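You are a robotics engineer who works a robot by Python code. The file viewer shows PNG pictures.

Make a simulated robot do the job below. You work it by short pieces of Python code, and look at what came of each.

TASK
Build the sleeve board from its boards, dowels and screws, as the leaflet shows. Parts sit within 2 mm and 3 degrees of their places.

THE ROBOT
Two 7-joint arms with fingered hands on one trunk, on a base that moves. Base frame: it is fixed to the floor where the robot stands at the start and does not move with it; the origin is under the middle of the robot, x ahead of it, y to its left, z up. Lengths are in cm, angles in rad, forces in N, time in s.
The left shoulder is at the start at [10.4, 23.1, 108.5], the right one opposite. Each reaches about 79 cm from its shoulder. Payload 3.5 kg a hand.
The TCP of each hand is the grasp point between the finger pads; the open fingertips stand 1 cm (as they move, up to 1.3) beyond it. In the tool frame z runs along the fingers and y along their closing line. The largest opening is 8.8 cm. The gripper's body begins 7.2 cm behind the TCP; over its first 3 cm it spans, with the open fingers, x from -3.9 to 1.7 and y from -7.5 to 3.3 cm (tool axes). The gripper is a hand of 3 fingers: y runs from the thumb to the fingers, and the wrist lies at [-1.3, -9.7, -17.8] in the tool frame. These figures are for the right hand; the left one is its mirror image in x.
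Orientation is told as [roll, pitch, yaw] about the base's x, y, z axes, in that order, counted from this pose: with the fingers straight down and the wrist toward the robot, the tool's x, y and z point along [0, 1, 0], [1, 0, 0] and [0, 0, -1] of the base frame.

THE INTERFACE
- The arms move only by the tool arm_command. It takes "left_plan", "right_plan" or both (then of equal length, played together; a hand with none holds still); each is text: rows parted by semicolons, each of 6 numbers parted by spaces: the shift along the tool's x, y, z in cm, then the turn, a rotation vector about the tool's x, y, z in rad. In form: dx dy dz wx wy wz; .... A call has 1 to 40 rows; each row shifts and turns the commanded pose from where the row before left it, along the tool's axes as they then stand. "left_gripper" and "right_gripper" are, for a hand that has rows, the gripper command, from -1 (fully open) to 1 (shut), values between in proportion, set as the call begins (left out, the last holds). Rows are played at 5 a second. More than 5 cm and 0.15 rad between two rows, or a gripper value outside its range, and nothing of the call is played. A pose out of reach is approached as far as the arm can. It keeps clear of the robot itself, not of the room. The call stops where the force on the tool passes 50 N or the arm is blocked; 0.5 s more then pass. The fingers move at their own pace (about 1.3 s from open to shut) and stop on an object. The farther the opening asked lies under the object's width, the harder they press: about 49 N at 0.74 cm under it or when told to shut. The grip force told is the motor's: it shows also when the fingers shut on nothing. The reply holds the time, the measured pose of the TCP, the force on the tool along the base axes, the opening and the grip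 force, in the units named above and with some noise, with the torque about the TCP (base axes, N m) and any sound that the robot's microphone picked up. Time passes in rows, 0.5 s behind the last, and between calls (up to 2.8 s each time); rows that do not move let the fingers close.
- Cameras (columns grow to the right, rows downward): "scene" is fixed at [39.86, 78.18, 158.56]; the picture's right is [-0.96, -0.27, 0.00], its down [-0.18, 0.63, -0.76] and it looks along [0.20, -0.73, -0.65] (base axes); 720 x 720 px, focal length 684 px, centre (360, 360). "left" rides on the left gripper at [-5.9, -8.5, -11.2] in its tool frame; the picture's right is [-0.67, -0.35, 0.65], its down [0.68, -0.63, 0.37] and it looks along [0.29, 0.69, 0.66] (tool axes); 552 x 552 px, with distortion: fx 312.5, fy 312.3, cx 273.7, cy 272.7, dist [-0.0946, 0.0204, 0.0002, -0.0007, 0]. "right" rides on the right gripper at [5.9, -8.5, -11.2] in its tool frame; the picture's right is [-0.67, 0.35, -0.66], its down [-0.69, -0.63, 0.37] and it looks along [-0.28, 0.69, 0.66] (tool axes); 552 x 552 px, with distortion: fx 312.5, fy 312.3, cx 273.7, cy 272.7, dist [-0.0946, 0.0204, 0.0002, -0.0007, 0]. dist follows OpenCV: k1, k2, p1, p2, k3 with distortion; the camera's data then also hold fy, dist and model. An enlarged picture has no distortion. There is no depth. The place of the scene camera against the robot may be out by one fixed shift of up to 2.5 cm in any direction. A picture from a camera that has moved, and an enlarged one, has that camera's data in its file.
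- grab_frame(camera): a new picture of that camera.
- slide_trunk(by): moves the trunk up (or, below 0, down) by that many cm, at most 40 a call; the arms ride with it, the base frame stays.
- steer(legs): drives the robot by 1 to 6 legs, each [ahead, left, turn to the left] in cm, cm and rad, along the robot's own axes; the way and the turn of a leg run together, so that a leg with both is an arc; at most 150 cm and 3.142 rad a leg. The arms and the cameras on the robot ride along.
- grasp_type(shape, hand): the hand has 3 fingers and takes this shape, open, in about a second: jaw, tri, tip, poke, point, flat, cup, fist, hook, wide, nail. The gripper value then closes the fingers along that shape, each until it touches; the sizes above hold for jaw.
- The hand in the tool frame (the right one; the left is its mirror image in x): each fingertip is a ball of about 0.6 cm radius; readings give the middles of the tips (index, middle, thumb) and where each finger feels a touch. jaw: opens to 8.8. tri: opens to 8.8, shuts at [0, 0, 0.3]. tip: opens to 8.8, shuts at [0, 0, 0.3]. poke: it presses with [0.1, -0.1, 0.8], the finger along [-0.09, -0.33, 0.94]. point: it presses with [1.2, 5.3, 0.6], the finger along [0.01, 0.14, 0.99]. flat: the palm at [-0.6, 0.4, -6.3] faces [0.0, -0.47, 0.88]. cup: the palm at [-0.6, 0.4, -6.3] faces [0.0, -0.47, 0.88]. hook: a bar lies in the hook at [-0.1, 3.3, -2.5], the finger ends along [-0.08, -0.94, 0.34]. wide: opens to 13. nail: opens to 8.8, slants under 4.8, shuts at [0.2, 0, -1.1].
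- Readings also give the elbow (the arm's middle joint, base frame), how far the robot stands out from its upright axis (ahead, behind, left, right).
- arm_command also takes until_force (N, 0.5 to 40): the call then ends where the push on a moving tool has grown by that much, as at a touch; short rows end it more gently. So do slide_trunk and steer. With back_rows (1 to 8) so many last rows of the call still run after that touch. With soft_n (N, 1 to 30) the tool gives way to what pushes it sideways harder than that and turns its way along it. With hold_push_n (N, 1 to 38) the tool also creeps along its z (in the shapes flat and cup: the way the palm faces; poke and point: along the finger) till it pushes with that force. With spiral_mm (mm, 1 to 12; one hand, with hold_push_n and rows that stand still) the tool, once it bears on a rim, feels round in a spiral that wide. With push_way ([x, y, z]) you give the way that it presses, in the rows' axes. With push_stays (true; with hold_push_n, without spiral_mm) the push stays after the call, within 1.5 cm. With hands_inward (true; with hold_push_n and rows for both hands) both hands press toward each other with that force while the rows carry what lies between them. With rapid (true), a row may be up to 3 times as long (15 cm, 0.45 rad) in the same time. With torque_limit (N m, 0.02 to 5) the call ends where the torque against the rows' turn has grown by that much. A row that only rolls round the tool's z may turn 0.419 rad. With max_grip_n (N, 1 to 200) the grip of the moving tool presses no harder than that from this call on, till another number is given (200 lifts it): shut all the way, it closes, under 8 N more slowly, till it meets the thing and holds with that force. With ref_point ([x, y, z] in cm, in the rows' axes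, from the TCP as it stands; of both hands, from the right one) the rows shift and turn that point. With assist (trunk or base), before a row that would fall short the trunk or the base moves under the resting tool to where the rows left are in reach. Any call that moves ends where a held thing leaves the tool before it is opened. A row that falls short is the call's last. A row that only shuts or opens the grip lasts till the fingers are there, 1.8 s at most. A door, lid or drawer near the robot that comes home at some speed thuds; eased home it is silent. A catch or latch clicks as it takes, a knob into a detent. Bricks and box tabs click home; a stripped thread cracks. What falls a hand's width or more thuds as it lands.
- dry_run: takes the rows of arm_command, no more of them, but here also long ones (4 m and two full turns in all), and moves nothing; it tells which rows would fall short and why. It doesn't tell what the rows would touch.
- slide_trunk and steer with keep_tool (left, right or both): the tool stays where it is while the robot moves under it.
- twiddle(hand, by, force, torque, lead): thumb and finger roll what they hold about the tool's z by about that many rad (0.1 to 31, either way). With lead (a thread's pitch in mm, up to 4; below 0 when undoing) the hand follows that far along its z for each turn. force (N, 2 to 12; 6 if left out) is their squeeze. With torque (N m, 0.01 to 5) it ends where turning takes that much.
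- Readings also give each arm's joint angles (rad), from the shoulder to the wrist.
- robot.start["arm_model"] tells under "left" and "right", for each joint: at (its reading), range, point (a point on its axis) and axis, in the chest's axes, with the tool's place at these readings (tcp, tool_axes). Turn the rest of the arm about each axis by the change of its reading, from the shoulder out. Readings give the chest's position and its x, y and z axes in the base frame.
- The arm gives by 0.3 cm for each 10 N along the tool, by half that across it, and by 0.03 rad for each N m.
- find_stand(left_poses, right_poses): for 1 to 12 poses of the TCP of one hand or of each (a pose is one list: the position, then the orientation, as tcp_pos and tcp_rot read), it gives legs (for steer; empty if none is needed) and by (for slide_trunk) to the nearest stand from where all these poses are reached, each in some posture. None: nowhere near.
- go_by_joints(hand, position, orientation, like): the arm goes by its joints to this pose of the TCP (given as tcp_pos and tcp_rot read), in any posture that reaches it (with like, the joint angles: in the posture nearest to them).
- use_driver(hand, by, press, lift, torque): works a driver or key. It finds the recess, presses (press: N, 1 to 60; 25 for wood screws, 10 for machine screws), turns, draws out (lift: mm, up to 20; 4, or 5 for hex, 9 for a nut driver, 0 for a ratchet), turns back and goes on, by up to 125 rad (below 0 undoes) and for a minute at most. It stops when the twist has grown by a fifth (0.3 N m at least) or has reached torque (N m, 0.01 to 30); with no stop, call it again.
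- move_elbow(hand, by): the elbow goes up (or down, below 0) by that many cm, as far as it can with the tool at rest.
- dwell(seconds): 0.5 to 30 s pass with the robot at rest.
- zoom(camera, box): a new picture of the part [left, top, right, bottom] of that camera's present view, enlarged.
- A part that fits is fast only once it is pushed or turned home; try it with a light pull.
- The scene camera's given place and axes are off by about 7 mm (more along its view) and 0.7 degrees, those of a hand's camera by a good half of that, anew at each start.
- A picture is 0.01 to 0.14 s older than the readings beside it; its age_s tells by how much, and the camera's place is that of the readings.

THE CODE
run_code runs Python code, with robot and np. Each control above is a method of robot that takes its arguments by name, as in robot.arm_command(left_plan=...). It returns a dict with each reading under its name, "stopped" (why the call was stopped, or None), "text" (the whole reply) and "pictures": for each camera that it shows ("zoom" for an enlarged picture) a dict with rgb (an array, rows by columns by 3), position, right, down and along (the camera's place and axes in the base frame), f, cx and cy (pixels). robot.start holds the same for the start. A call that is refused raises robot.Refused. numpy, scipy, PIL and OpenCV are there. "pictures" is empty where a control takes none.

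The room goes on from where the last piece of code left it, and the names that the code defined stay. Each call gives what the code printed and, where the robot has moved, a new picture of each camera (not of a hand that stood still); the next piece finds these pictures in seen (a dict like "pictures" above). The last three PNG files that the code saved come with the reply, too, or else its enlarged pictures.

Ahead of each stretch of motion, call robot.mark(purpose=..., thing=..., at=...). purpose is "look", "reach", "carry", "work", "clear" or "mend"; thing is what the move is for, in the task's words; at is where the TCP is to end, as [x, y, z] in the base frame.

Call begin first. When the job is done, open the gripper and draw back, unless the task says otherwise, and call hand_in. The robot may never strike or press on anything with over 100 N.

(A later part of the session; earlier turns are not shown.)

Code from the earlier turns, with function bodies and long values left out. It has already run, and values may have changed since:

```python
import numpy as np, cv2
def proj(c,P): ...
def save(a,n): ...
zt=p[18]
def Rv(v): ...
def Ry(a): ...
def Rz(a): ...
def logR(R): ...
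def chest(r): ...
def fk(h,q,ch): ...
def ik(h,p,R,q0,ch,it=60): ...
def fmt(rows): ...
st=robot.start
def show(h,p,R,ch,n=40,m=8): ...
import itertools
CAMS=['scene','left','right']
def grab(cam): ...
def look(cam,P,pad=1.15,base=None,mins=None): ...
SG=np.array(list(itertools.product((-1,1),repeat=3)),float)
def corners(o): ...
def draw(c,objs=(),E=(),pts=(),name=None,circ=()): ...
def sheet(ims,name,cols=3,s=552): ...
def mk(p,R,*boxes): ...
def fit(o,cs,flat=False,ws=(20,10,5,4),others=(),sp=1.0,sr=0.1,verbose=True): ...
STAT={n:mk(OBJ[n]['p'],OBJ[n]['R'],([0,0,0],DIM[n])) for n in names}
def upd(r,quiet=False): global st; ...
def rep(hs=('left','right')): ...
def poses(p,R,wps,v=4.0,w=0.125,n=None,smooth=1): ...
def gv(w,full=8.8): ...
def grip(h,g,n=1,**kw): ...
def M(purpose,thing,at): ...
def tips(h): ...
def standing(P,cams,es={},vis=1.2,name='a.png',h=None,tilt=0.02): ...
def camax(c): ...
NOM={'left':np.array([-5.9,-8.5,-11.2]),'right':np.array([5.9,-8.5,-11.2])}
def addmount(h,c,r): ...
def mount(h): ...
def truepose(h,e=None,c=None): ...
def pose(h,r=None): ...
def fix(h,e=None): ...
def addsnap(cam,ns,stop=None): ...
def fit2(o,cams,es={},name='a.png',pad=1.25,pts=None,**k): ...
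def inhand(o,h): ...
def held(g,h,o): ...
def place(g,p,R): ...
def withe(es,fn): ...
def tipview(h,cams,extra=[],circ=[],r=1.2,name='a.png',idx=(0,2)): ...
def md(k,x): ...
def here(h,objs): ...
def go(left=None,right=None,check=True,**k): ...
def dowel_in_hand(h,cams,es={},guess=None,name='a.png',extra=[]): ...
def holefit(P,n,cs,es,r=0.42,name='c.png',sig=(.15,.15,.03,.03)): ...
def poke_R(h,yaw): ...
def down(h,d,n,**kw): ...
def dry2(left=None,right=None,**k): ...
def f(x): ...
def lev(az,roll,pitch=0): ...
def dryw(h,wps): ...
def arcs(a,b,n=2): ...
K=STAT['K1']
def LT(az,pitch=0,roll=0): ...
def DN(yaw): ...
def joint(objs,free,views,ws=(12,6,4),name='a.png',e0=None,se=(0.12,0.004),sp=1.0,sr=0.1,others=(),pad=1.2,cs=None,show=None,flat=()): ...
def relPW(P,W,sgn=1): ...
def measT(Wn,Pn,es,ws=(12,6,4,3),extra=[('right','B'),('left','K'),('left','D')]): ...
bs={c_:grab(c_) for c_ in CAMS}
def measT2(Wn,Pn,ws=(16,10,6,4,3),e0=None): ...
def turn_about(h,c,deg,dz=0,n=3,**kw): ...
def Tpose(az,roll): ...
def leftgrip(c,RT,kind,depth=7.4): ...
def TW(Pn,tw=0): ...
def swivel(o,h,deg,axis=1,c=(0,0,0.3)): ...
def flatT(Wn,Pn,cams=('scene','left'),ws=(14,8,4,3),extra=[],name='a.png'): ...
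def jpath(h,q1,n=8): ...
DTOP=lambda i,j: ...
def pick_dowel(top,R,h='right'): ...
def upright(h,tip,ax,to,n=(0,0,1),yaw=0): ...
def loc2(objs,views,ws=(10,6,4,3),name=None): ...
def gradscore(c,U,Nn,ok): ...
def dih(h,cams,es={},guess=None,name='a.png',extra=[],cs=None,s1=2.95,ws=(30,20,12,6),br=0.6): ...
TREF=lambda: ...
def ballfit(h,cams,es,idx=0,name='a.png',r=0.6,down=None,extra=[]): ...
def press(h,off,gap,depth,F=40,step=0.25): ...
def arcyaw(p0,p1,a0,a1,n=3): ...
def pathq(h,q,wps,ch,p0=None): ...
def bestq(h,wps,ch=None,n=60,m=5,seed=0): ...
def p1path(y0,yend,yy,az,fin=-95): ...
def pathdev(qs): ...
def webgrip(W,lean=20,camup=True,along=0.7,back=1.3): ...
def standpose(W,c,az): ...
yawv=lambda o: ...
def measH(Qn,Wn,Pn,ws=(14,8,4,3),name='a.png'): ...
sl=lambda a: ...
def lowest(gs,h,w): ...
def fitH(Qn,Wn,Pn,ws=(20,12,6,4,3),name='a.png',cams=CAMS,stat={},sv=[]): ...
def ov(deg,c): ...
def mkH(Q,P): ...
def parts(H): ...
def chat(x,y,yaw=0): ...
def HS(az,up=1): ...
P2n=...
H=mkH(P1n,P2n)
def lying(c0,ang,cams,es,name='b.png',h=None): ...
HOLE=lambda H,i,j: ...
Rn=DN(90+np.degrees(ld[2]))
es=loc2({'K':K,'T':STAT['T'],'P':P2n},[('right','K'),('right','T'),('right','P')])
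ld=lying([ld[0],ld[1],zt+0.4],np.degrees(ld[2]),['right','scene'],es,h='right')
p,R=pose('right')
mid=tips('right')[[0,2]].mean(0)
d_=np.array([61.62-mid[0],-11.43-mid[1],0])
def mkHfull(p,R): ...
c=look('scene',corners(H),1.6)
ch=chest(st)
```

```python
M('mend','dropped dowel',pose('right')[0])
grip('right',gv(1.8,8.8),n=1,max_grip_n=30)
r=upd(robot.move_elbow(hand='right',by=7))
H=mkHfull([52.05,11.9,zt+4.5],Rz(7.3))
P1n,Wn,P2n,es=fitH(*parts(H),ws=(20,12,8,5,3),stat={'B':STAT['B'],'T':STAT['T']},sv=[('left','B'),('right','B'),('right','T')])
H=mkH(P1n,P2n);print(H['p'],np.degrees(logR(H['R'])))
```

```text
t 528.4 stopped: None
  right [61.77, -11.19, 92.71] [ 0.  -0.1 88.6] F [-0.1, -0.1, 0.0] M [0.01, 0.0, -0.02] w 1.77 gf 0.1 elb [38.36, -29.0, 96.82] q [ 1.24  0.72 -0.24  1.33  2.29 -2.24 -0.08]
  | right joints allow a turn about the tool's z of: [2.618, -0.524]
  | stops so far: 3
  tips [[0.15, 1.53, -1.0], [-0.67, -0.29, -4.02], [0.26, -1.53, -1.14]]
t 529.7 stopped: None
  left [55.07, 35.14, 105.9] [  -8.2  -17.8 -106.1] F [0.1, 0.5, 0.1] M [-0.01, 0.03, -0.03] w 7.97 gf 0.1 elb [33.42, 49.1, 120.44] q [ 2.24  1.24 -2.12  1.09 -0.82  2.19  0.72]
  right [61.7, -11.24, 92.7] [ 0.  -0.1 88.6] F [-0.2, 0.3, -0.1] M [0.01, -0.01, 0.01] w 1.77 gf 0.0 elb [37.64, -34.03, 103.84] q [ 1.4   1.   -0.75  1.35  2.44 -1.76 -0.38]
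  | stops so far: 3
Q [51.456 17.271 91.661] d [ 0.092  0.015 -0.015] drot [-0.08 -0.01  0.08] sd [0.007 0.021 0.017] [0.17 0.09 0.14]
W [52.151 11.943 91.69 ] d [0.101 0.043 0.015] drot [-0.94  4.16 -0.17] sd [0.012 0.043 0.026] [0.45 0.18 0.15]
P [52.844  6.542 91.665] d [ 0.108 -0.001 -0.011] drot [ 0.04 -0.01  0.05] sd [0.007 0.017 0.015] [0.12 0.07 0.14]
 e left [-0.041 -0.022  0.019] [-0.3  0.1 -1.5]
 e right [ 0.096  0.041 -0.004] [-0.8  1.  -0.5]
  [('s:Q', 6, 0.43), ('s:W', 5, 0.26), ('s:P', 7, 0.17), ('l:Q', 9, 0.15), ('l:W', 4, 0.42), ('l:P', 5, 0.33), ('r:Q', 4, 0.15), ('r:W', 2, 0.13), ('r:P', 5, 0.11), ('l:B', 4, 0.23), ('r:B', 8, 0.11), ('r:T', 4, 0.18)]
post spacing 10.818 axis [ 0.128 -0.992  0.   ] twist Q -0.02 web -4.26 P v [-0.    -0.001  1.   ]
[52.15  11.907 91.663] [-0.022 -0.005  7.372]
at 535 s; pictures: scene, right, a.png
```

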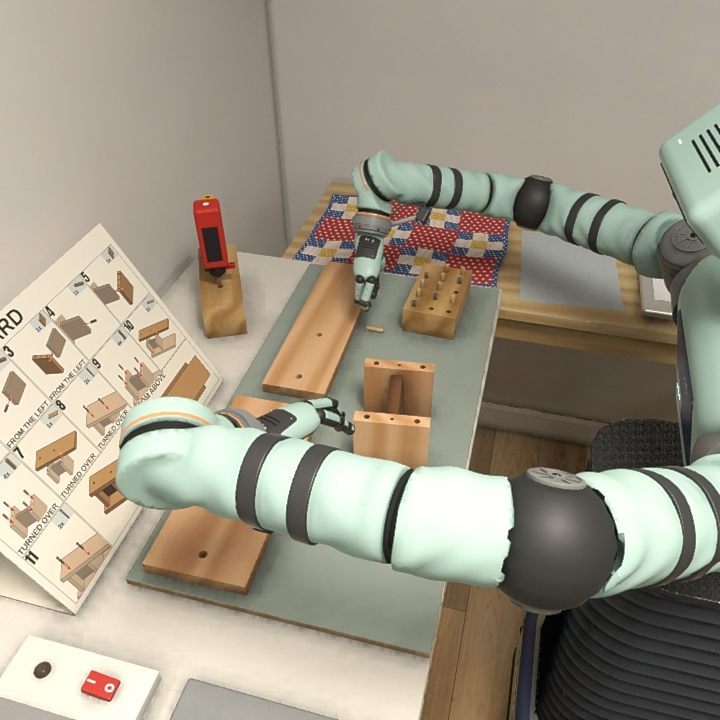

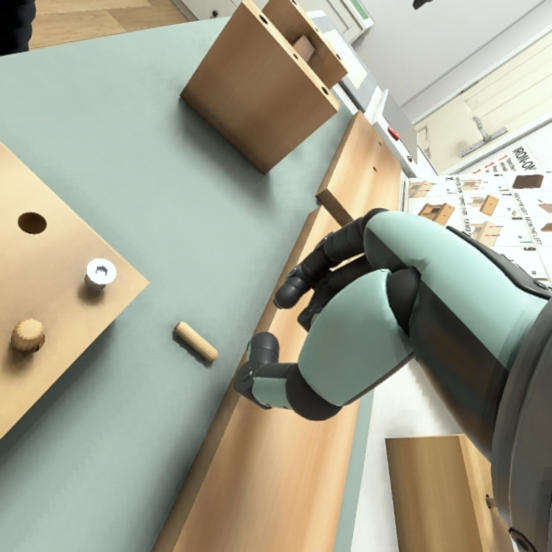

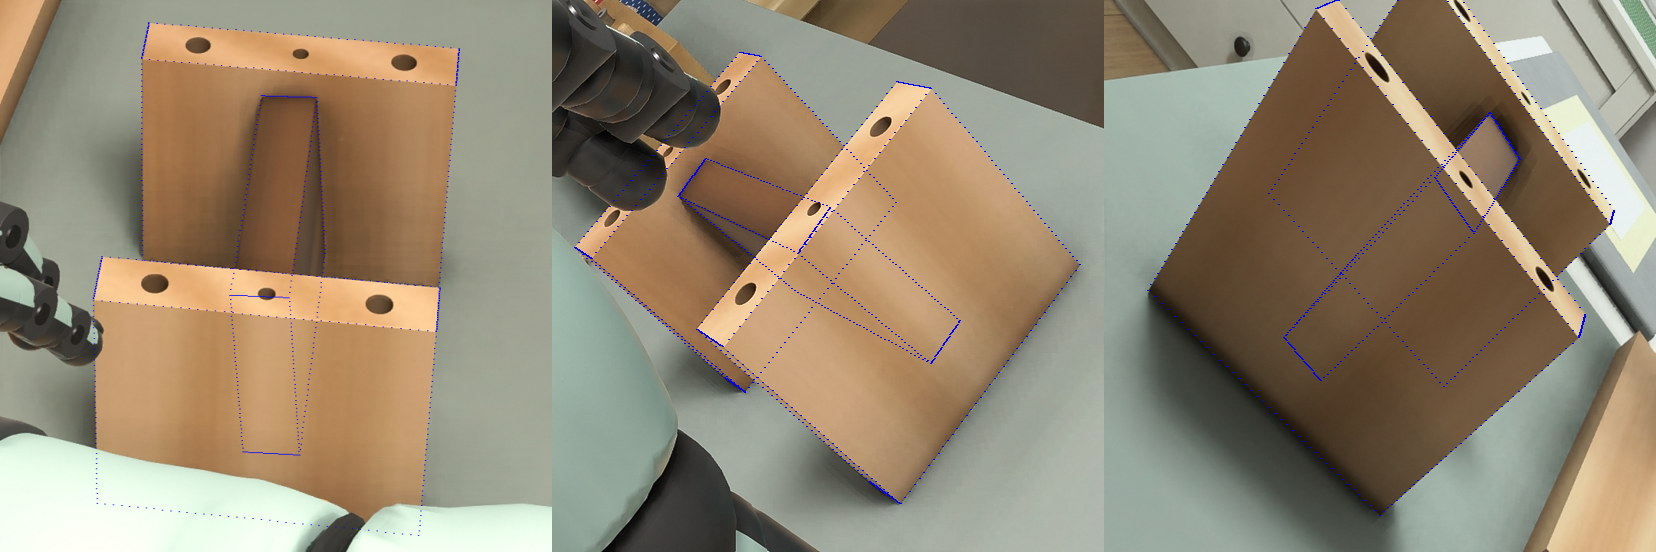

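```python
def ok(r):
    if r['stopped'] and 'blocked' in r['stopped']: raise RuntimeError(r['stopped'])
    if 'leant' in r['text']: print('LEANT!')
    return r
fix('right',es['right'])
ld=lying([ld[0],ld[1],zt+0.4],np.degrees(ld[2]),['right'],es,h='right')
p,R=pose('right');T_=tips('right');mid=T_[[0,2]].mean(0);d_=np.array([ld[0]+0.7-mid[0],ld[1]-0.01-mid[1],0]);drop=T_[0,2]-(zt+1.0);print(d_,drop)
M('reach','dropped dowel',p+d_-[0,0,drop+0.4])
ok(go(right=[(p+d_+[0,0,-2.5],R,1.5),(p+d_+[0,0,-drop],R,1.0)],smooth=0,until_force=3,check=False))
r=ok(down('right',1.2,6,until_force=3));print(tips('right')[:,2]-zt)
```

```text
est right [ 61.835 -11.254  92.738] [-0.11 -0.11 88.49] read [61.7, -11.24, 92.7]
lying [ 60.903 -11.377] -2.566246949022856 [(88, 108)]
[-0.083 -0.09   0.   ] 5.564923735318615
rows 5
t 540.5 stopped: None
  right [61.64, -11.31, 87.1] [ 0.  -0.1 88.6] F [-0.5, 0.4, 0.0] M [-0.02, 0.02, -0.01] w 1.77 gf 0.1 elb [36.72, -33.95, 100.71] q [ 1.31  0.98 -0.77  1.36  2.35 -1.65 -0.48]
  | right joints allow a turn about the tool's z of: [2.618, -0.873]
  | stops so far: 3
[61.66, -11.13, 86.68] [-0.5, -0.1, 1.9] [[0.57, 1.21, -0.5], None, [-0.09, -1.24, -0.51]] [0.15, 1.55, -1.1] stopped in row 4 (right hand): the force on the tool changed by as much as was asked; the commanded pose now lies on the row's line, as far along as the tool got []
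[0.607 3.525 0.631]
at 542 s; pictures: scene, right, b.png
```

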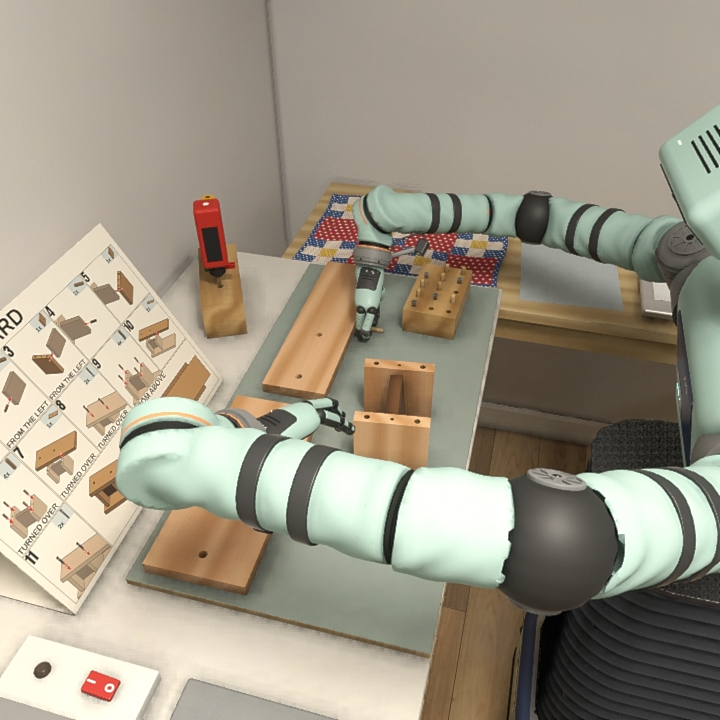

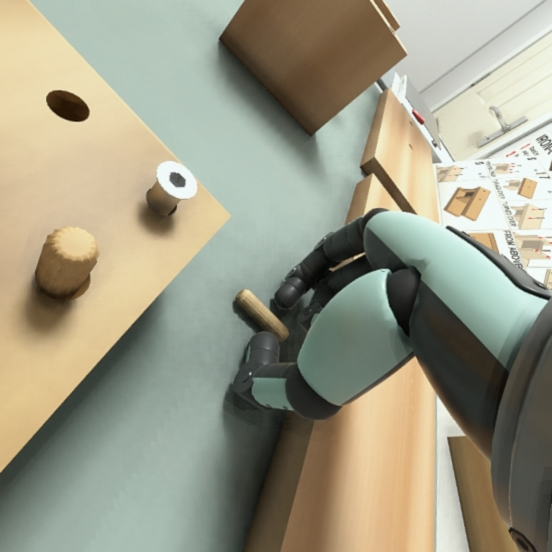

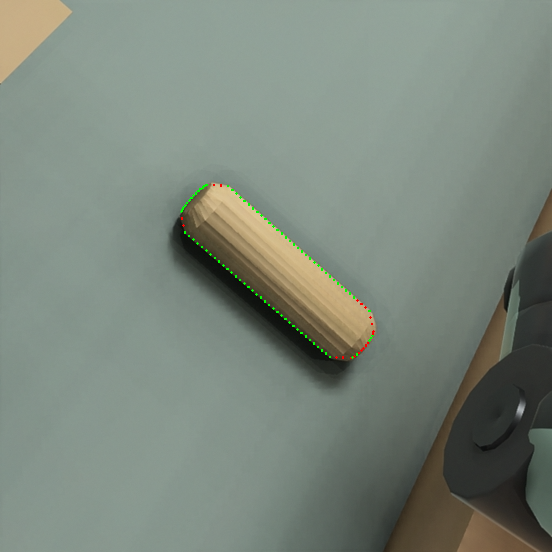

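```python
r=ok(upd(robot.arm_command(right_plan=fmt([np.zeros(6)]*6),right_gripper=1.0,max_grip_n=5,hold_push_n=3),True));rep(('right',));print(st['right_fingertips'])
M('carry','dropped dowel',HOLE(H,1,-1)+[0,0,2])
ok(down('right',-4.0,5));rep(('right',))
c=look('right',[tips('right')[0]+s*2.2 for s in SG]);save(c,'a.png')
```

```text
t 548.1 stopped: None
  right [61.63, -11.15, 86.64] [ 0.  -0.1 88.6] F [-0.9, 0.2, 2.5] M [0.0, -0.02, 0.0] w 0.37 gf 5.1 elb [36.87, -33.59, 100.59] q [ 1.3   0.97 -0.77  1.36  2.34 -1.64 -0.49]
  | right_touch: [[0.36, 0.26, -0.81], -, [0.2, -0.57, -1.04]]
  | right joints allow a turn about the tool's z of: [2.618, -0.873]
  | stops so far: 3
[[0.32, 0.62, -1.02], [-0.7, -0.12, -4.78], [0.19, -1.07, -1.2]]
[61.59, -11.3, 90.57] [1.0, 0.2, -0.6] [[0.17, 0.16, -0.69], None, [0.26, -0.51, -0.9]] [0.32, 0.62, -1.02] None []
t 549.9 stopped: None
  right [61.59, -11.3, 90.57] [-0.1 -0.1 88.6] F [1.0, 0.2, -0.6] M [-0.02, 0.01, -0.02] w 0.36 gf 5.3 elb [37.49, -34.19, 102.61] q [ 1.37  1.   -0.77  1.36  2.4  -1.7  -0.42]
  | right_touch: [[0.17, 0.16, -0.69], -, [0.26, -0.51, -0.9]]
  | right joints allow a turn about the tool's z of: [2.618, -0.698]
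  | stops so far: 3
at 551 s; pictures: scene, right, a.png
```

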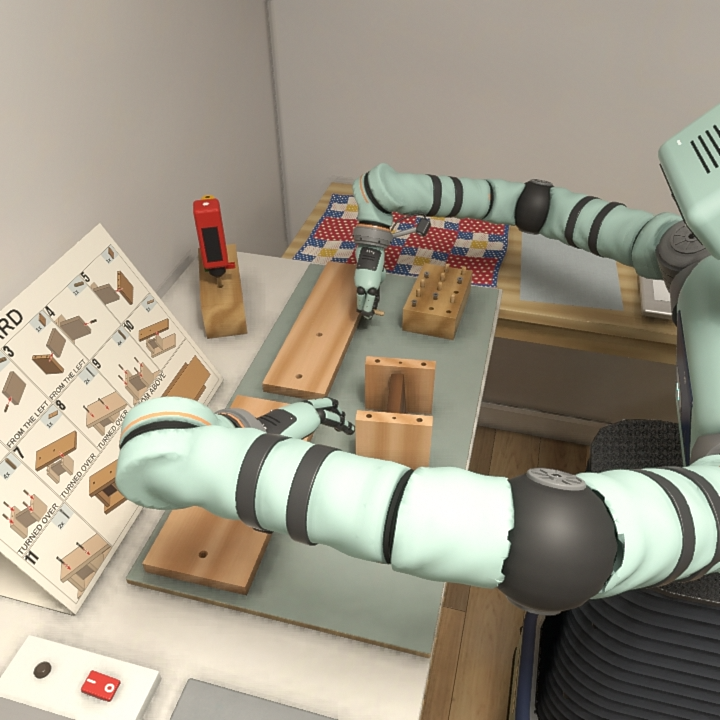

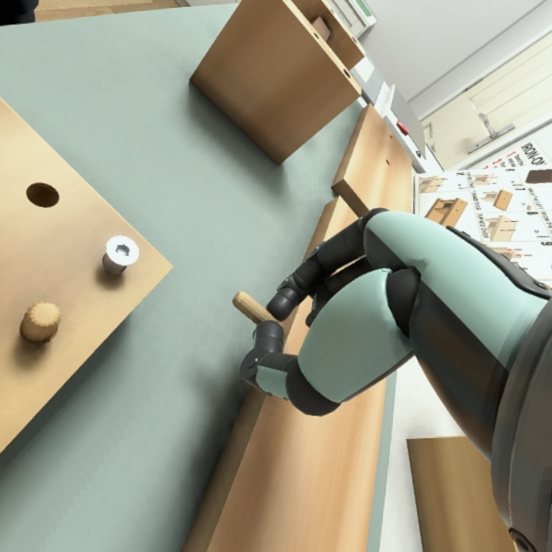

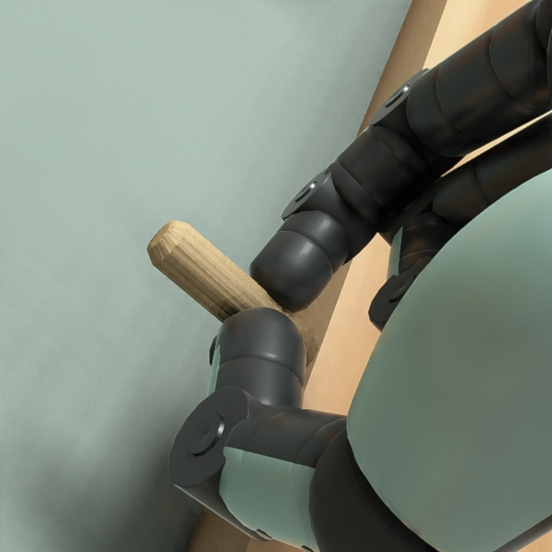

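```python
H=mkHfull([52.0,11.4,zt+4.5],Rz(7.3))
def trackH(H,n=3,cam='scene'):
    base=bs['scene']
    for i in range(n):
        c=look(cam,corners(H),1.2,base=base);H,_=fit(H,[c],flat=True,ws=(24,12,6,4) if i==0 else (10,5,4),verbose=False)
        print(H['p'],np.degrees(logR(H['R']))[2].round(2))
    return H,c
H2=mk(H['p'],H['R'],((0,5.4,0),(10,1.8,9)),((0,-5.4,0),(10,1.8,9)))
H2,c=trackH(H2,4);draw(c,[H2],name='b.png')
p,R=pose('right')
tip,ax,cs=dih('right',['right','scene'],guess=(p+R@np.array([2.3,-0.2,-0.75]),-R[:,0]))
```

```text
[51.993 11.688 91.675] 8.33
[51.992 11.688 91.675] 8.33
[51.992 11.688 91.675] 8.33
[51.993 11.688 91.675] 8.34
dowel tip [ 59.298 -11.41   91.175] axis [0.997 0.02  0.07 ] [(33, 108), (53, 108)] in tool [ 2.287 -0.166 -0.61 ] [-0.997  0.045 -0.068]
at 558 s; pictures: b.png, a.png
```

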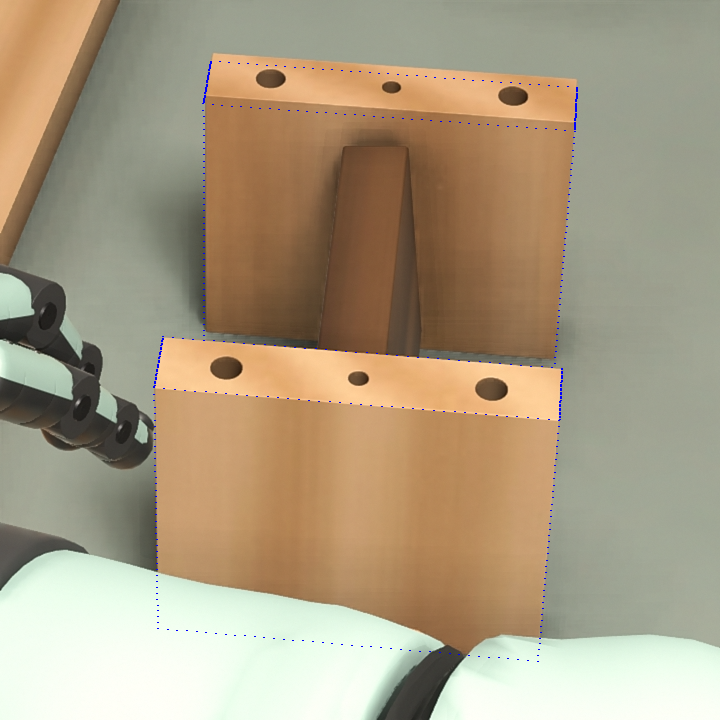

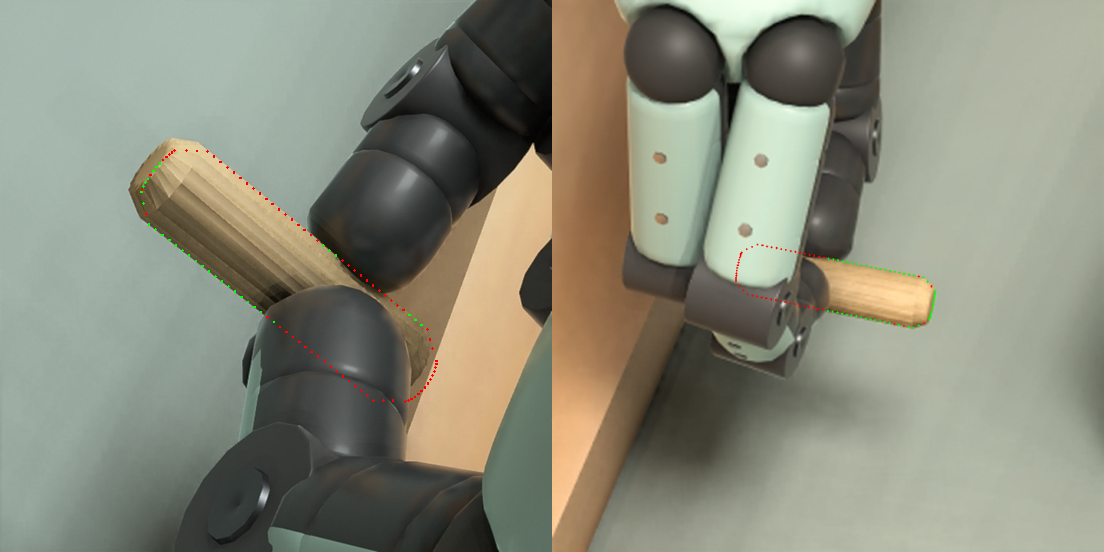

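```python
Q0,W0,P0=parts(mkHfull(H2['p'],H2['R']));P0['p']=P0['p']-H2['R'][:,1]*0.3
P1n,Wn,P2n,es=fitH(Q0,W0,P0,ws=(12,8,5,3),stat={'B':STAT['B'],'T':STAT['T']},sv=[('left','B'),('right','B'),('right','T')])
print('Q in web',Wn['R'].T@(P1n['p']-Wn['p']),'P in web',Wn['R'].T@(P2n['p']-Wn['p']))
c=look('right',[Wn['p']+Wn['R']@np.array([3.5,-4.5,0])+s*1.5 for s in SG]);c2=look('scene',[Wn['p']+Wn['R']@np.array([3.5,4.5,0])+s*1.5 for s in SG]);sheet([c['rgb'],c2['rgb']],'b.png')
```

```text
Q [51.208 17.004 91.64 ] d [-0.002 -0.026 -0.035] drot [-0.02  0.02  0.03] sd [0.008 0.023 0.019] [0.17 0.09 0.15]
W [51.994 11.675 91.668] d [ 0.001 -0.013 -0.007] drot [-1.05  5.17 -0.09] sd [0.013 0.05  0.028] [0.43 0.17 0.14]
P [52.814  6.129 91.647] d [-0.005  0.081 -0.029] drot [1.83 0.24 0.05] sd [0.008 0.02  0.018] [0.15 0.09 0.18]
 e left [-0.05  -0.     0.023] [ 0.2  0.3 -1.5]
 e right [0.108 0.081 0.009] [-0.1  0.7 -2.3]
  [('s:Q', 6, 0.34), ('s:W', 5, 0.49), ('s:P', 7, 0.56), ('l:Q', 9, 0.11), ('l:W', 4, 0.11), ('l:P', 5, 0.82), ('r:Q', 3, 0.11), ('r:W', 2, 0.25), ('r:P', 5, 0.65), ('l:B', 4, 0.2), ('r:B', 8, 0.12), ('r:T', 4, 0.31)]
post spacing 10.993 axis [ 0.146 -0.989  0.001] twist Q -0.05 web -5.3 P v [ 0.004 -0.032  0.999]
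Q in web [-0.001 -5.387 -0.012] P in web [-0.049  5.606  0.019]
at 567 s; pictures: a.png, b.png
```

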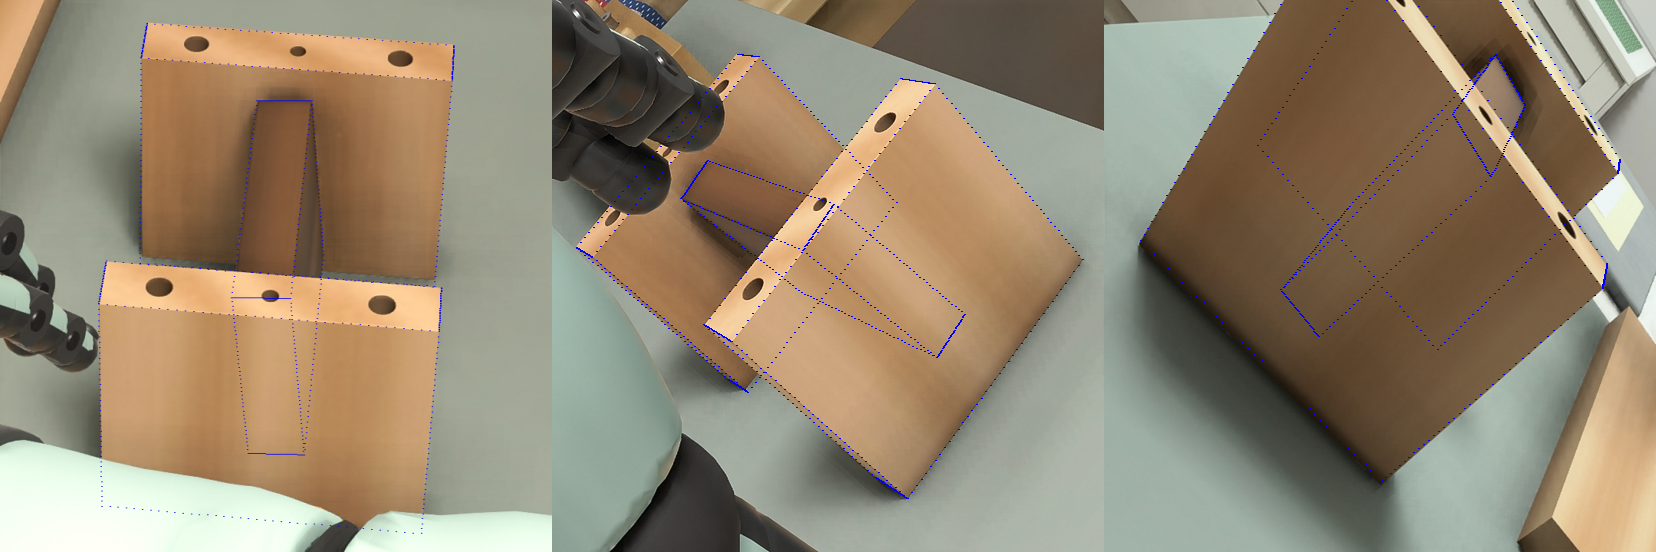

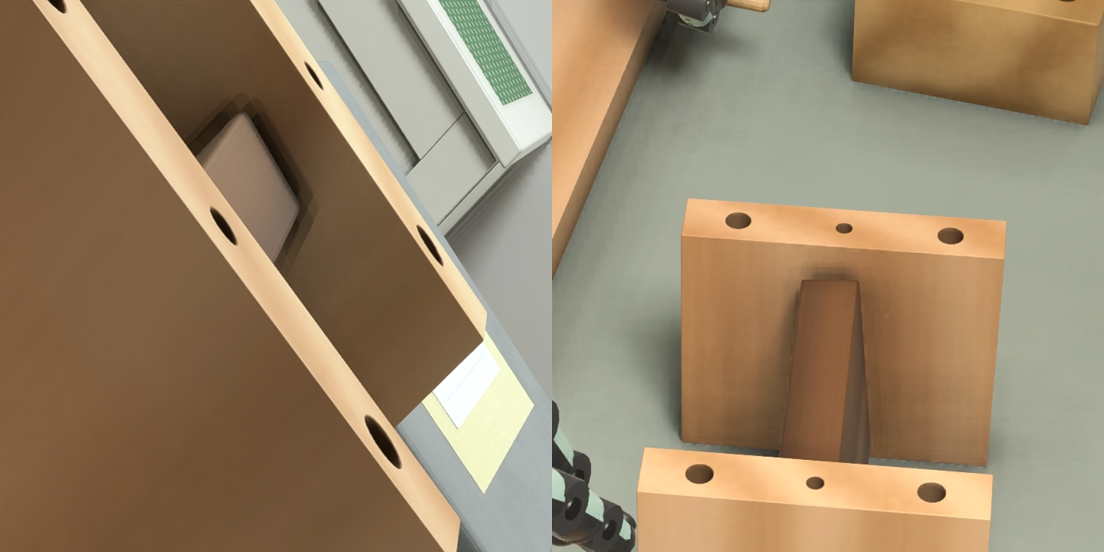

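```python
P0['p']=Wn['p']+Wn['R'][:,1]*5.7;P0['p'][2]=zt+4.5
c1=look('scene',corners(P0),1.2,base=bs['scene']);c2=look('left',corners(P0),1.2);c3=look('right',corners(P0),1.2)
O,es2=joint({'P':P0,'Q':P1n,'W':Wn},['P'],[('scene','P'),('left','P'),('right','P')],cs=[c1,c2,c3],ws=(10,6,4,3),e0=es,se=(0.1,0.003))
q=np.array(st['right_joint angles']);ch=chest(st);hole=O['P']['p']+O['P']['R']@np.array([3.3,4.5,0]);print(hole)
for az in (-60,-50,-40,-30):
    w=[([60.5,-9,97],Rn@Rv([0,0.2,0])),(hole+[0,0,4.0],HS(az,-1))]
    Q,err,mg,elb,sing=pathq('right',q,w,ch);print(az,err,round(mg,2),round(elb),round(sing,2),Q[-1].round(2),fk('right',Q[-1],ch)[2][3],'|',dryw('right',w))
print((Rn@Rv([0,0.2,0]))[:,2])
```

```text
P [52.839  5.905 91.621] d [ 0.026 -0.129 -0.055] drot [-0.23 -0.   -0.01] sd [0.012 0.05  0.047] [0.12 0.09 0.15]
 e left [-0.032  0.017 -0.007] [ 0.   0.  -0.9]
 e right [ 0.044  0.122 -0.094] [-1.8  0.  -0.2]
  [('s:P', 7, 0.12), ('l:P', 8, 0.24), ('r:P', 5, 0.29)]
[56.104  6.401 96.119]
-60 0.00013571392517842826 0.15 106 1.59 [ 2.27  0.26 -1.88  1.77  1.9  -2.71  1.91] [ 40.263  -6.256 118.231] | every row is in reach
-50 0.0001731541467578103 0.03 106 1.56 [ 2.08  0.4  -1.72  1.93  1.67 -2.83  1.82] [ 42.657 -11.272 114.31 ] | every row is in reach
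-40 0.00019924161685557333 0.23 106 1.51 [ 1.76  0.5  -1.45  2.07  1.06 -2.63  1.25] [ 43.744 -16.931 105.966] | every row is in reach
-30 0.00015226768812146932 0.25 103 1.48 [ 1.63  0.59 -1.36  2.18  0.67 -2.27  0.86] [ 43.103 -20.833 103.091] | every row is in reach
[-0.199  0.005 -0.98 ]
at 574 s; pictures: scene, a.png
```

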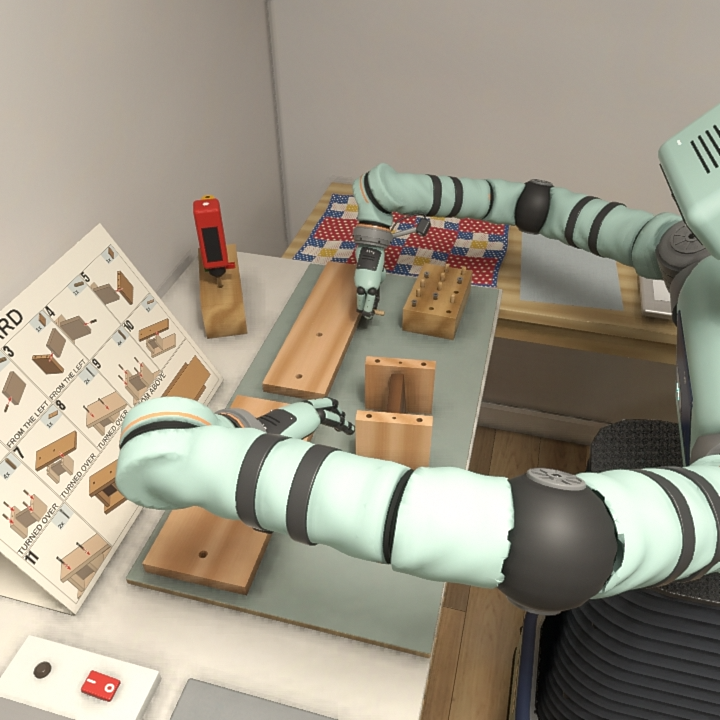

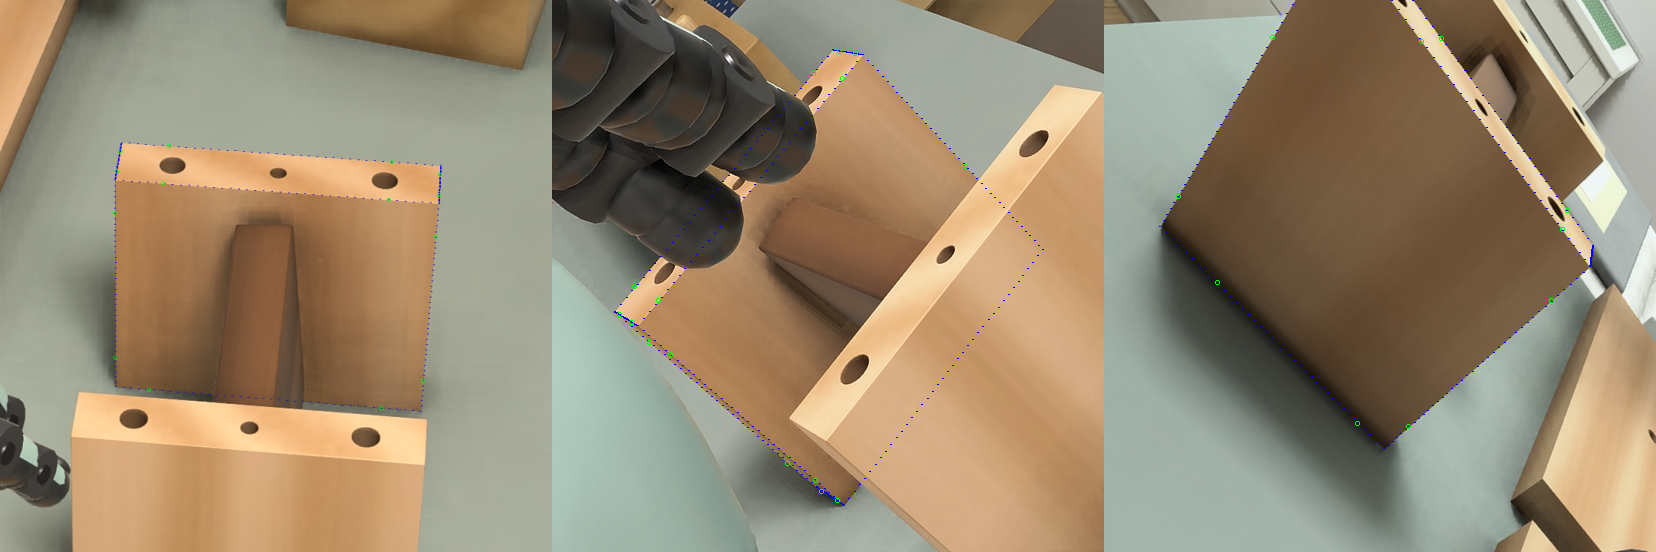

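```python
P2n=O['P'];p,R=pose('right')
gd=(R.T@(tip-p),R.T@ax)
Rt=HS(-35,-1);a_=Rt@gd[1];c_=np.cross(a_,[0,0,1]);Rt=Rv(c_*0.5)@Rt   # half-trust the measured lean
pt=hole+[0,0,1.2]-Rt@gd[0]
w=[(p+[-0.3,0.5,6],R@Rv(logR(R.T@Rt)*0.08),3),(pt+[0.5,-2,2.5],R@Rv(logR(R.T@Rt)*0.9)),(pt,Rt,1.5)]
for P_,R_ in poses(p,R,w)[::2]: print(P_.round(1),'cam',(P_+R_@NOM['right']).round(1),'tip',(P_+R_@gd[0]).round(1),'wr',(P_+R_@[-1.3,-9.7,-17.8]).round(1))
M('carry','dropped dowel',pt)
ok(go(right=w))
r=upd(robot.grasp_type(shape='poke',hand='left'),True);print(st['left_fingertips'])
```

```text
[ 61.6 -11.2  91.3] cam [ 55.2 -19.5 102.4] tip [ 59.3 -11.3  91.9] wr [ 62.3 -20.9 109.2]
[ 61.2 -10.5  95.9] cam [ 53.4 -18.2 106.5] tip [ 58.9 -10.5  96.2] wr [ 59.5 -19.5 114. ]
[60.5 -8.1 97.6] cam [ 50.1 -14.4 106.7] tip [58.2 -7.9 97.4] wr [ 54.5 -15.6 115.4]
[59.8 -5.3 98.6] cam [ 47.1 -10.2 105.5] tip [57.6 -5.  97.9] wr [ 49.3 -11.  115.1]
[59.  -2.6 99.6] cam [ 44.8  -6.1 103.8] tip [57.1 -2.2 98.4] wr [ 44.8  -6.2 113.6]
[ 58.3   0.2 100.6] cam [ 43.2  -2.  101.7] tip [56.7  0.6 99. ] wr [ 41.1  -1.4 111.3]
[ 57.5   3.  101.6] cam [42.5  1.8 99.4] tip [56.4  3.3 99.6] wr [ 38.3   3.3 108.2]
[ 57.    5.2 100.7] cam [42.5  4.7 96. ] tip [56.2  5.5 98.5] wr [ 37.    6.9 103.8]
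[56.7  6.1 99.6] cam [42.6  5.8 93.9] tip [56.1  6.4 97.3] wr [ 36.6   8.3 101.3]
rows 17
t 579.2 stopped: None
  right [56.72, 6.15, 99.73] [-87.9  -1.2  55.1] F [0.2, 0.2, 0.0] M [0.0, -0.02, -0.01] w 0.24 gf 5.4 elb [42.68, -19.68, 100.86] q [ 1.57  0.53 -1.29  2.13  0.71 -2.38  0.9 ]
  | right_touch: [[0.18, 0.18, -0.59], -, [0.29, -0.42, -0.8]]
  | right joints allow a turn about the tool's z of: [2.269, -2.269]
  | stops so far: 3
[[-0.17, -0.26, 0.08], [0.68, -0.32, -3.68], [-1.24, 0.44, -2.97]]
at 581 s; pictures: scene, right, left
```

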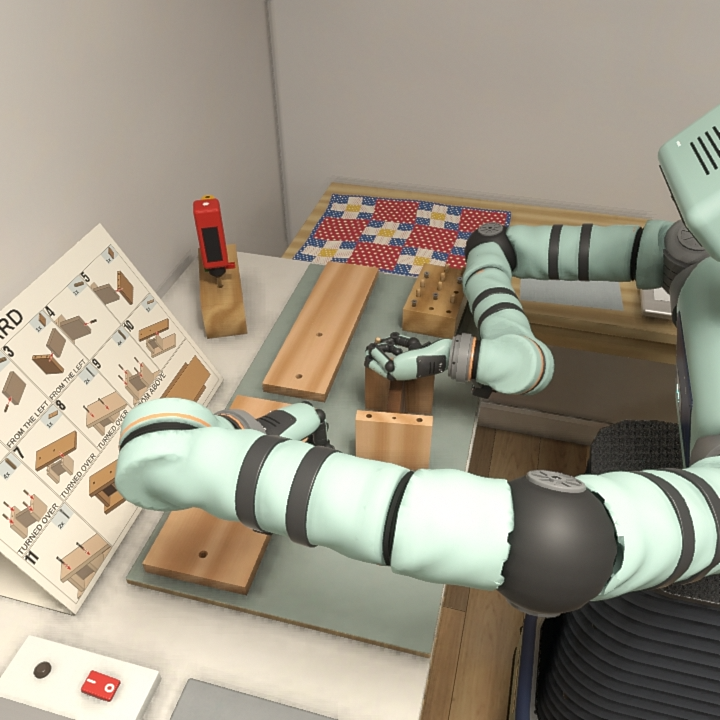

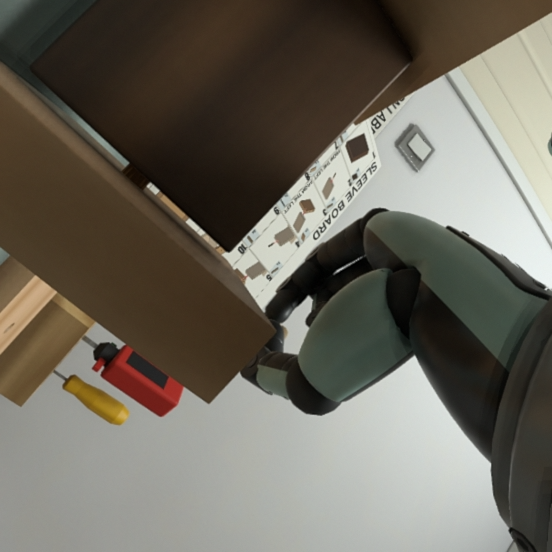

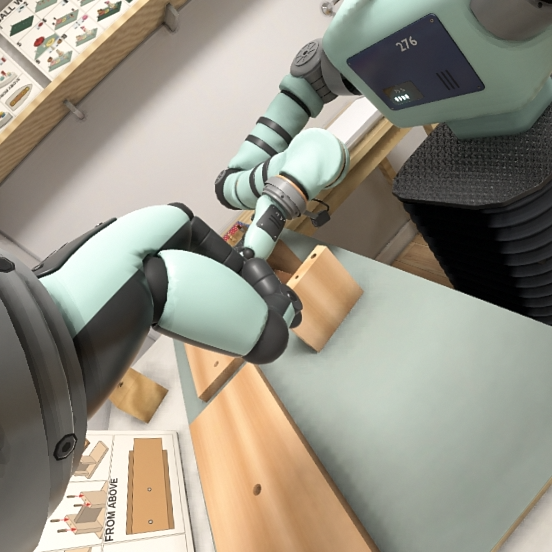

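```python
p,R=pose('right');tp=p+R@gd[0]
cs=[look(c,[tp+[0,0,1]+s*2.5 for s in SG]) for c in CAMS];sheet([draw(c,pts=[tp,hole]) for c in cs],'a.png')
cl=grab('left');pl,Rl=pose('left');A_=Rl.T@camax(cl)
def camat(h,P_,R_,c=cl,A=A_):
    k=dict(c);k['position']=P_+R_@NOM[h];k['right'],k['down'],k['along']=(R_@A).T;return k
for yaw in (-100,-115,-130):
  for P_ in ([58,24,100],[62,24,99],[64,20,98],[54,26,102],[62,28,96]):
    k=camat('left',np.array(P_,float),poke_R('left',yaw));d_=tp-k['position']
    print(yaw,P_,'cam',k['position'].round(1),'px',proj(k,tp).round(),'az %.0f el %.0f d %.0f'%(np.degrees(np.arctan2(d_[1],d_[0])),np.degrees(np.arcsin(-d_[2]/np.linalg.norm(d_))),np.linalg.norm(d_)))
```

```text
-100 [58, 24, 100] cam [ 55.1  36.5 108.3] px [265. 244.] az -88 el 20 d 32
-100 [62, 24, 99] cam [ 59.1  36.5 107.3] px [286. 209.] az -96 el 18 d 32
-100 [64, 20, 98] cam [ 61.1  32.5 106.3] px [308. 192.] az -101 el 19 d 28
-100 [54, 26, 102] cam [ 51.1  38.5 110.3] px [248. 277.] az -81 el 22 d 35
-100 [62, 28, 96] cam [ 59.1  40.5 104.3] px [257. 184.] az -95 el 11 d 35
-115 [58, 24, 100] cam [ 58.5  36.8 108.3] px [234. 276.] az -94 el 20 d 32
-115 [62, 24, 99] cam [ 62.5  36.8 107.3] px [252. 240.] az -102 el 18 d 32
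-115 [64, 20, 98] cam [ 64.5  32.8 106.3] px [273. 219.] az -107 el 18 d 29
-115 [54, 26, 102] cam [ 54.5  38.8 110.3] px [219. 313.] az -87 el 22 d 35
-115 [62, 28, 96] cam [ 62.5  40.8 104.3] px [220. 221.] az -100 el 11 d 36
-130 [58, 24, 100] cam [ 61.8  36.3 108.3] px [206. 312.] az -101 el 20 d 32
-130 [62, 24, 99] cam [ 65.8  36.3 107.3] px [220. 274.] az -108 el 18 d 33
-130 [64, 20, 98] cam [ 67.8  32.3 106.3] px [242. 249.] az -114 el 18 d 30
-130 [54, 26, 102] cam [ 57.8  38.3 110.3] px [192. 354.] az -93 el 22 d 34
-130 [62, 28, 96] cam [ 65.8  40.3 104.3] px [185. 260.] az -106 el 11 d 36
at 581 s; pictures: a.png
```

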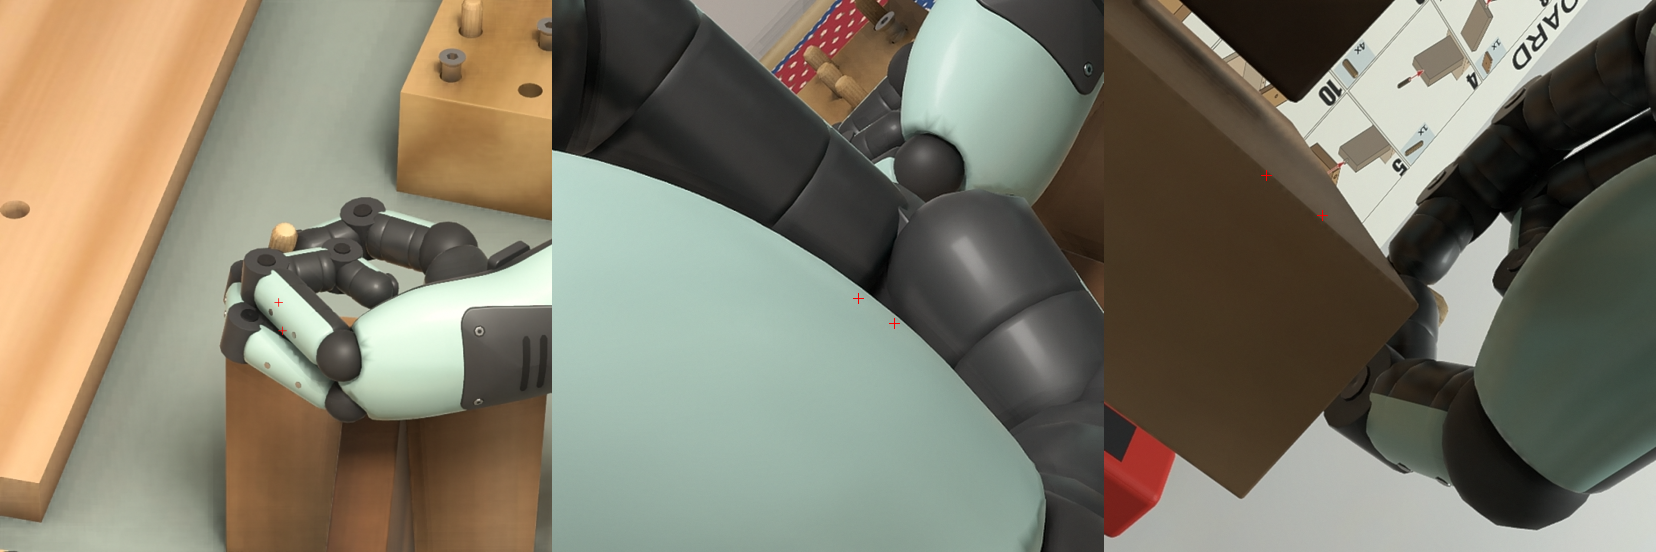

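```python
cS=look('scene',[tp+[0,0,2.6]+s*1.0 for s in SG]);pR0=pose('right')
PL=np.array([67,17.5,98.]);RL=poke_R('left',-105);k=camat('left',PL,RL);print(k['position'],proj(k,tp))
Q,err,mg,elb,sing=pathq('left',np.array(st['left_joint angles']),[(PL,RL)],chest(st));print(err,mg,Q[-1],fk('left',Q[-1],chest(st))[2][[3,5]])
M('reach','dowel',PL)
ok(go(left=[(PL,RL)],still=1))
cs=[look(c,[tp+[0,0,0.5]+s*2.2 for s in SG]) for c in CAMS[:2]];sheet([draw(c,pts=[tp,hole]) for c in cs],'a.png')
```

```text
[ 65.229  30.199 106.252] [332.04  176.363]
0.05301484954910818 0.32999999999999996 [ 1.931  0.573 -1.786  0.365 -0.787  2.077  0.861] [[ 43.414  33.143 110.842]
 [ 72.042  30.938 112.009]]
left hand would fall short: row 7, 8 (row 7: the arm is stretched; short by 1.0 cm and 0.0 rad; the last pose is in reach with the trunk moved by -5.0 cm; with assist the robot looks for a place from which the rows are in reach)
left fingertips at the last pose, as now bent (base frame): [[66.8, 17.6, 97.8], [68.3, 18.5, 101.3], [66.1, 18.2, 101.1]]
Traceback (most recent call last):
  File "code189", line 5, in <module>
    ok(go(left=[(PL,RL)],still=1))
       ~~^^^^^^^^^^^^^^^^^^^^^^^^
  File "code35", line 6, in go
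    if not t.startswith('every'): print(t); raise RuntimeError('dry run falls short')
                                            ^^^^^^^^^^^^^^^^^^^^^^^^^^^^^^^^^^^^^^^^^
RuntimeError: dry run falls short
at 581 s; pictures: scene, 1684_zoom.png
```

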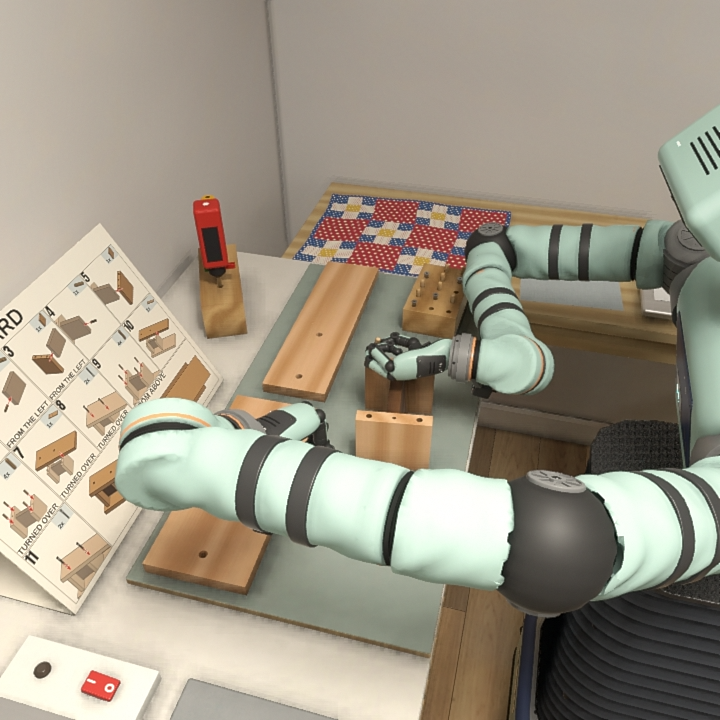

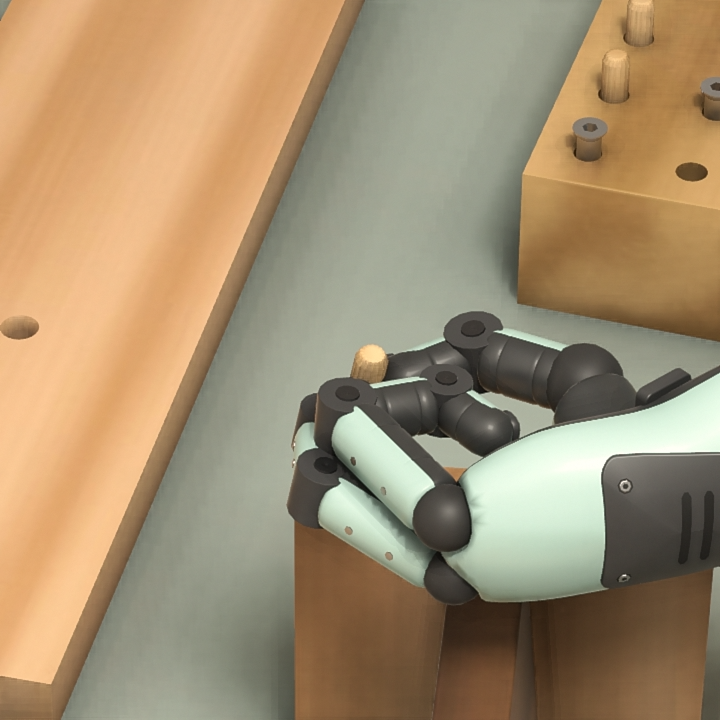

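```python
q0=np.array(st['left_joint angles']);ch=chest(st);out=[]
for yaw in (-85,-95,-105):
  for pit in (0,15,30):
    RL=Rz(yaw)@Ry(-pit)@poke_R('left',0)
    for P_ in itertools.product((60,63,66,69),(15,19),(96,99)):
        P_=np.array(P_,float);k=camat('left',P_,RL);d_=k['position']-tp;px=proj(k,tp)
        q,e,pts=ik('left',P_,RL,q0,ch)
        if e<1e-3 and q[3]>0.65 and px[0]>300+0*px[1] and (px[0]>335 or px[1]<230): out.append((np.degrees(np.arctan2(d_[1],d_[0])),np.degrees(np.arcsin(d_[2]/np.linalg.norm(d_))),yaw,pit,P_,px.round(),q.round(2),pts[3].round()))
out.sort(key=lambda o:o[0]+o[1])
for o_ in out[:10]: print('az %.0f el %.0f'%o_[:2],*o_[2:])
```

```text
az 74 el -0 -85 30 [69. 15. 96.] [448. 154.] [ 1.77  0.74 -1.83  0.71  0.05  1.53  0.9 ] [ 43.  39. 107.]
az 75 el -0 -95 30 [66. 15. 96.] [389. 205.] [ 1.77  0.7  -1.86  0.65 -0.08  1.77  0.8 ] [ 43.  38. 107.]
az 76 el -0 -85 30 [69. 19. 96.] [436. 165.] [ 1.75  0.78 -1.85  0.65  0.01  1.65  0.86] [ 42.  41. 107.]
az 81 el -0 -85 30 [66. 15. 96.] [410. 186.] [ 1.79  0.89 -1.83  1.02  0.12  1.35  0.89] [ 41.  43. 109.]
az 74 el 7 -85 30 [69. 15. 99.] [480. 190.] [ 1.82  0.77 -1.84  0.75  0.06  1.51  0.95] [ 42.  40. 109.]
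az 73 el 9 -85 15 [69. 15. 96.] [431. 130.] [ 1.89  0.75 -1.92  0.75 -0.1   1.43  1.09] [ 43.  39. 111.]
az 82 el -0 -85 30 [66. 19. 96.] [404. 192.] [ 1.78  0.94 -1.85  0.98  0.08  1.46  0.85] [ 40.  45. 109.]
az 76 el 6 -85 30 [69. 19. 99.] [462. 195.] [ 1.8   0.81 -1.86  0.69  0.01  1.63  0.91] [ 42.  41. 109.]
az 83 el -0 -95 30 [63. 15. 96.] [357. 232.] [ 1.81  0.86 -1.86  0.98 -0.    1.57  0.81] [ 41.  42. 109.]
az 75 el 7 -95 30 [66. 15. 99.] [417. 236.] [ 1.83  0.74 -1.86  0.69 -0.07  1.76  0.85] [ 43.  39. 109.]
at 581 s; pictures: none, as the robot has not moved
```

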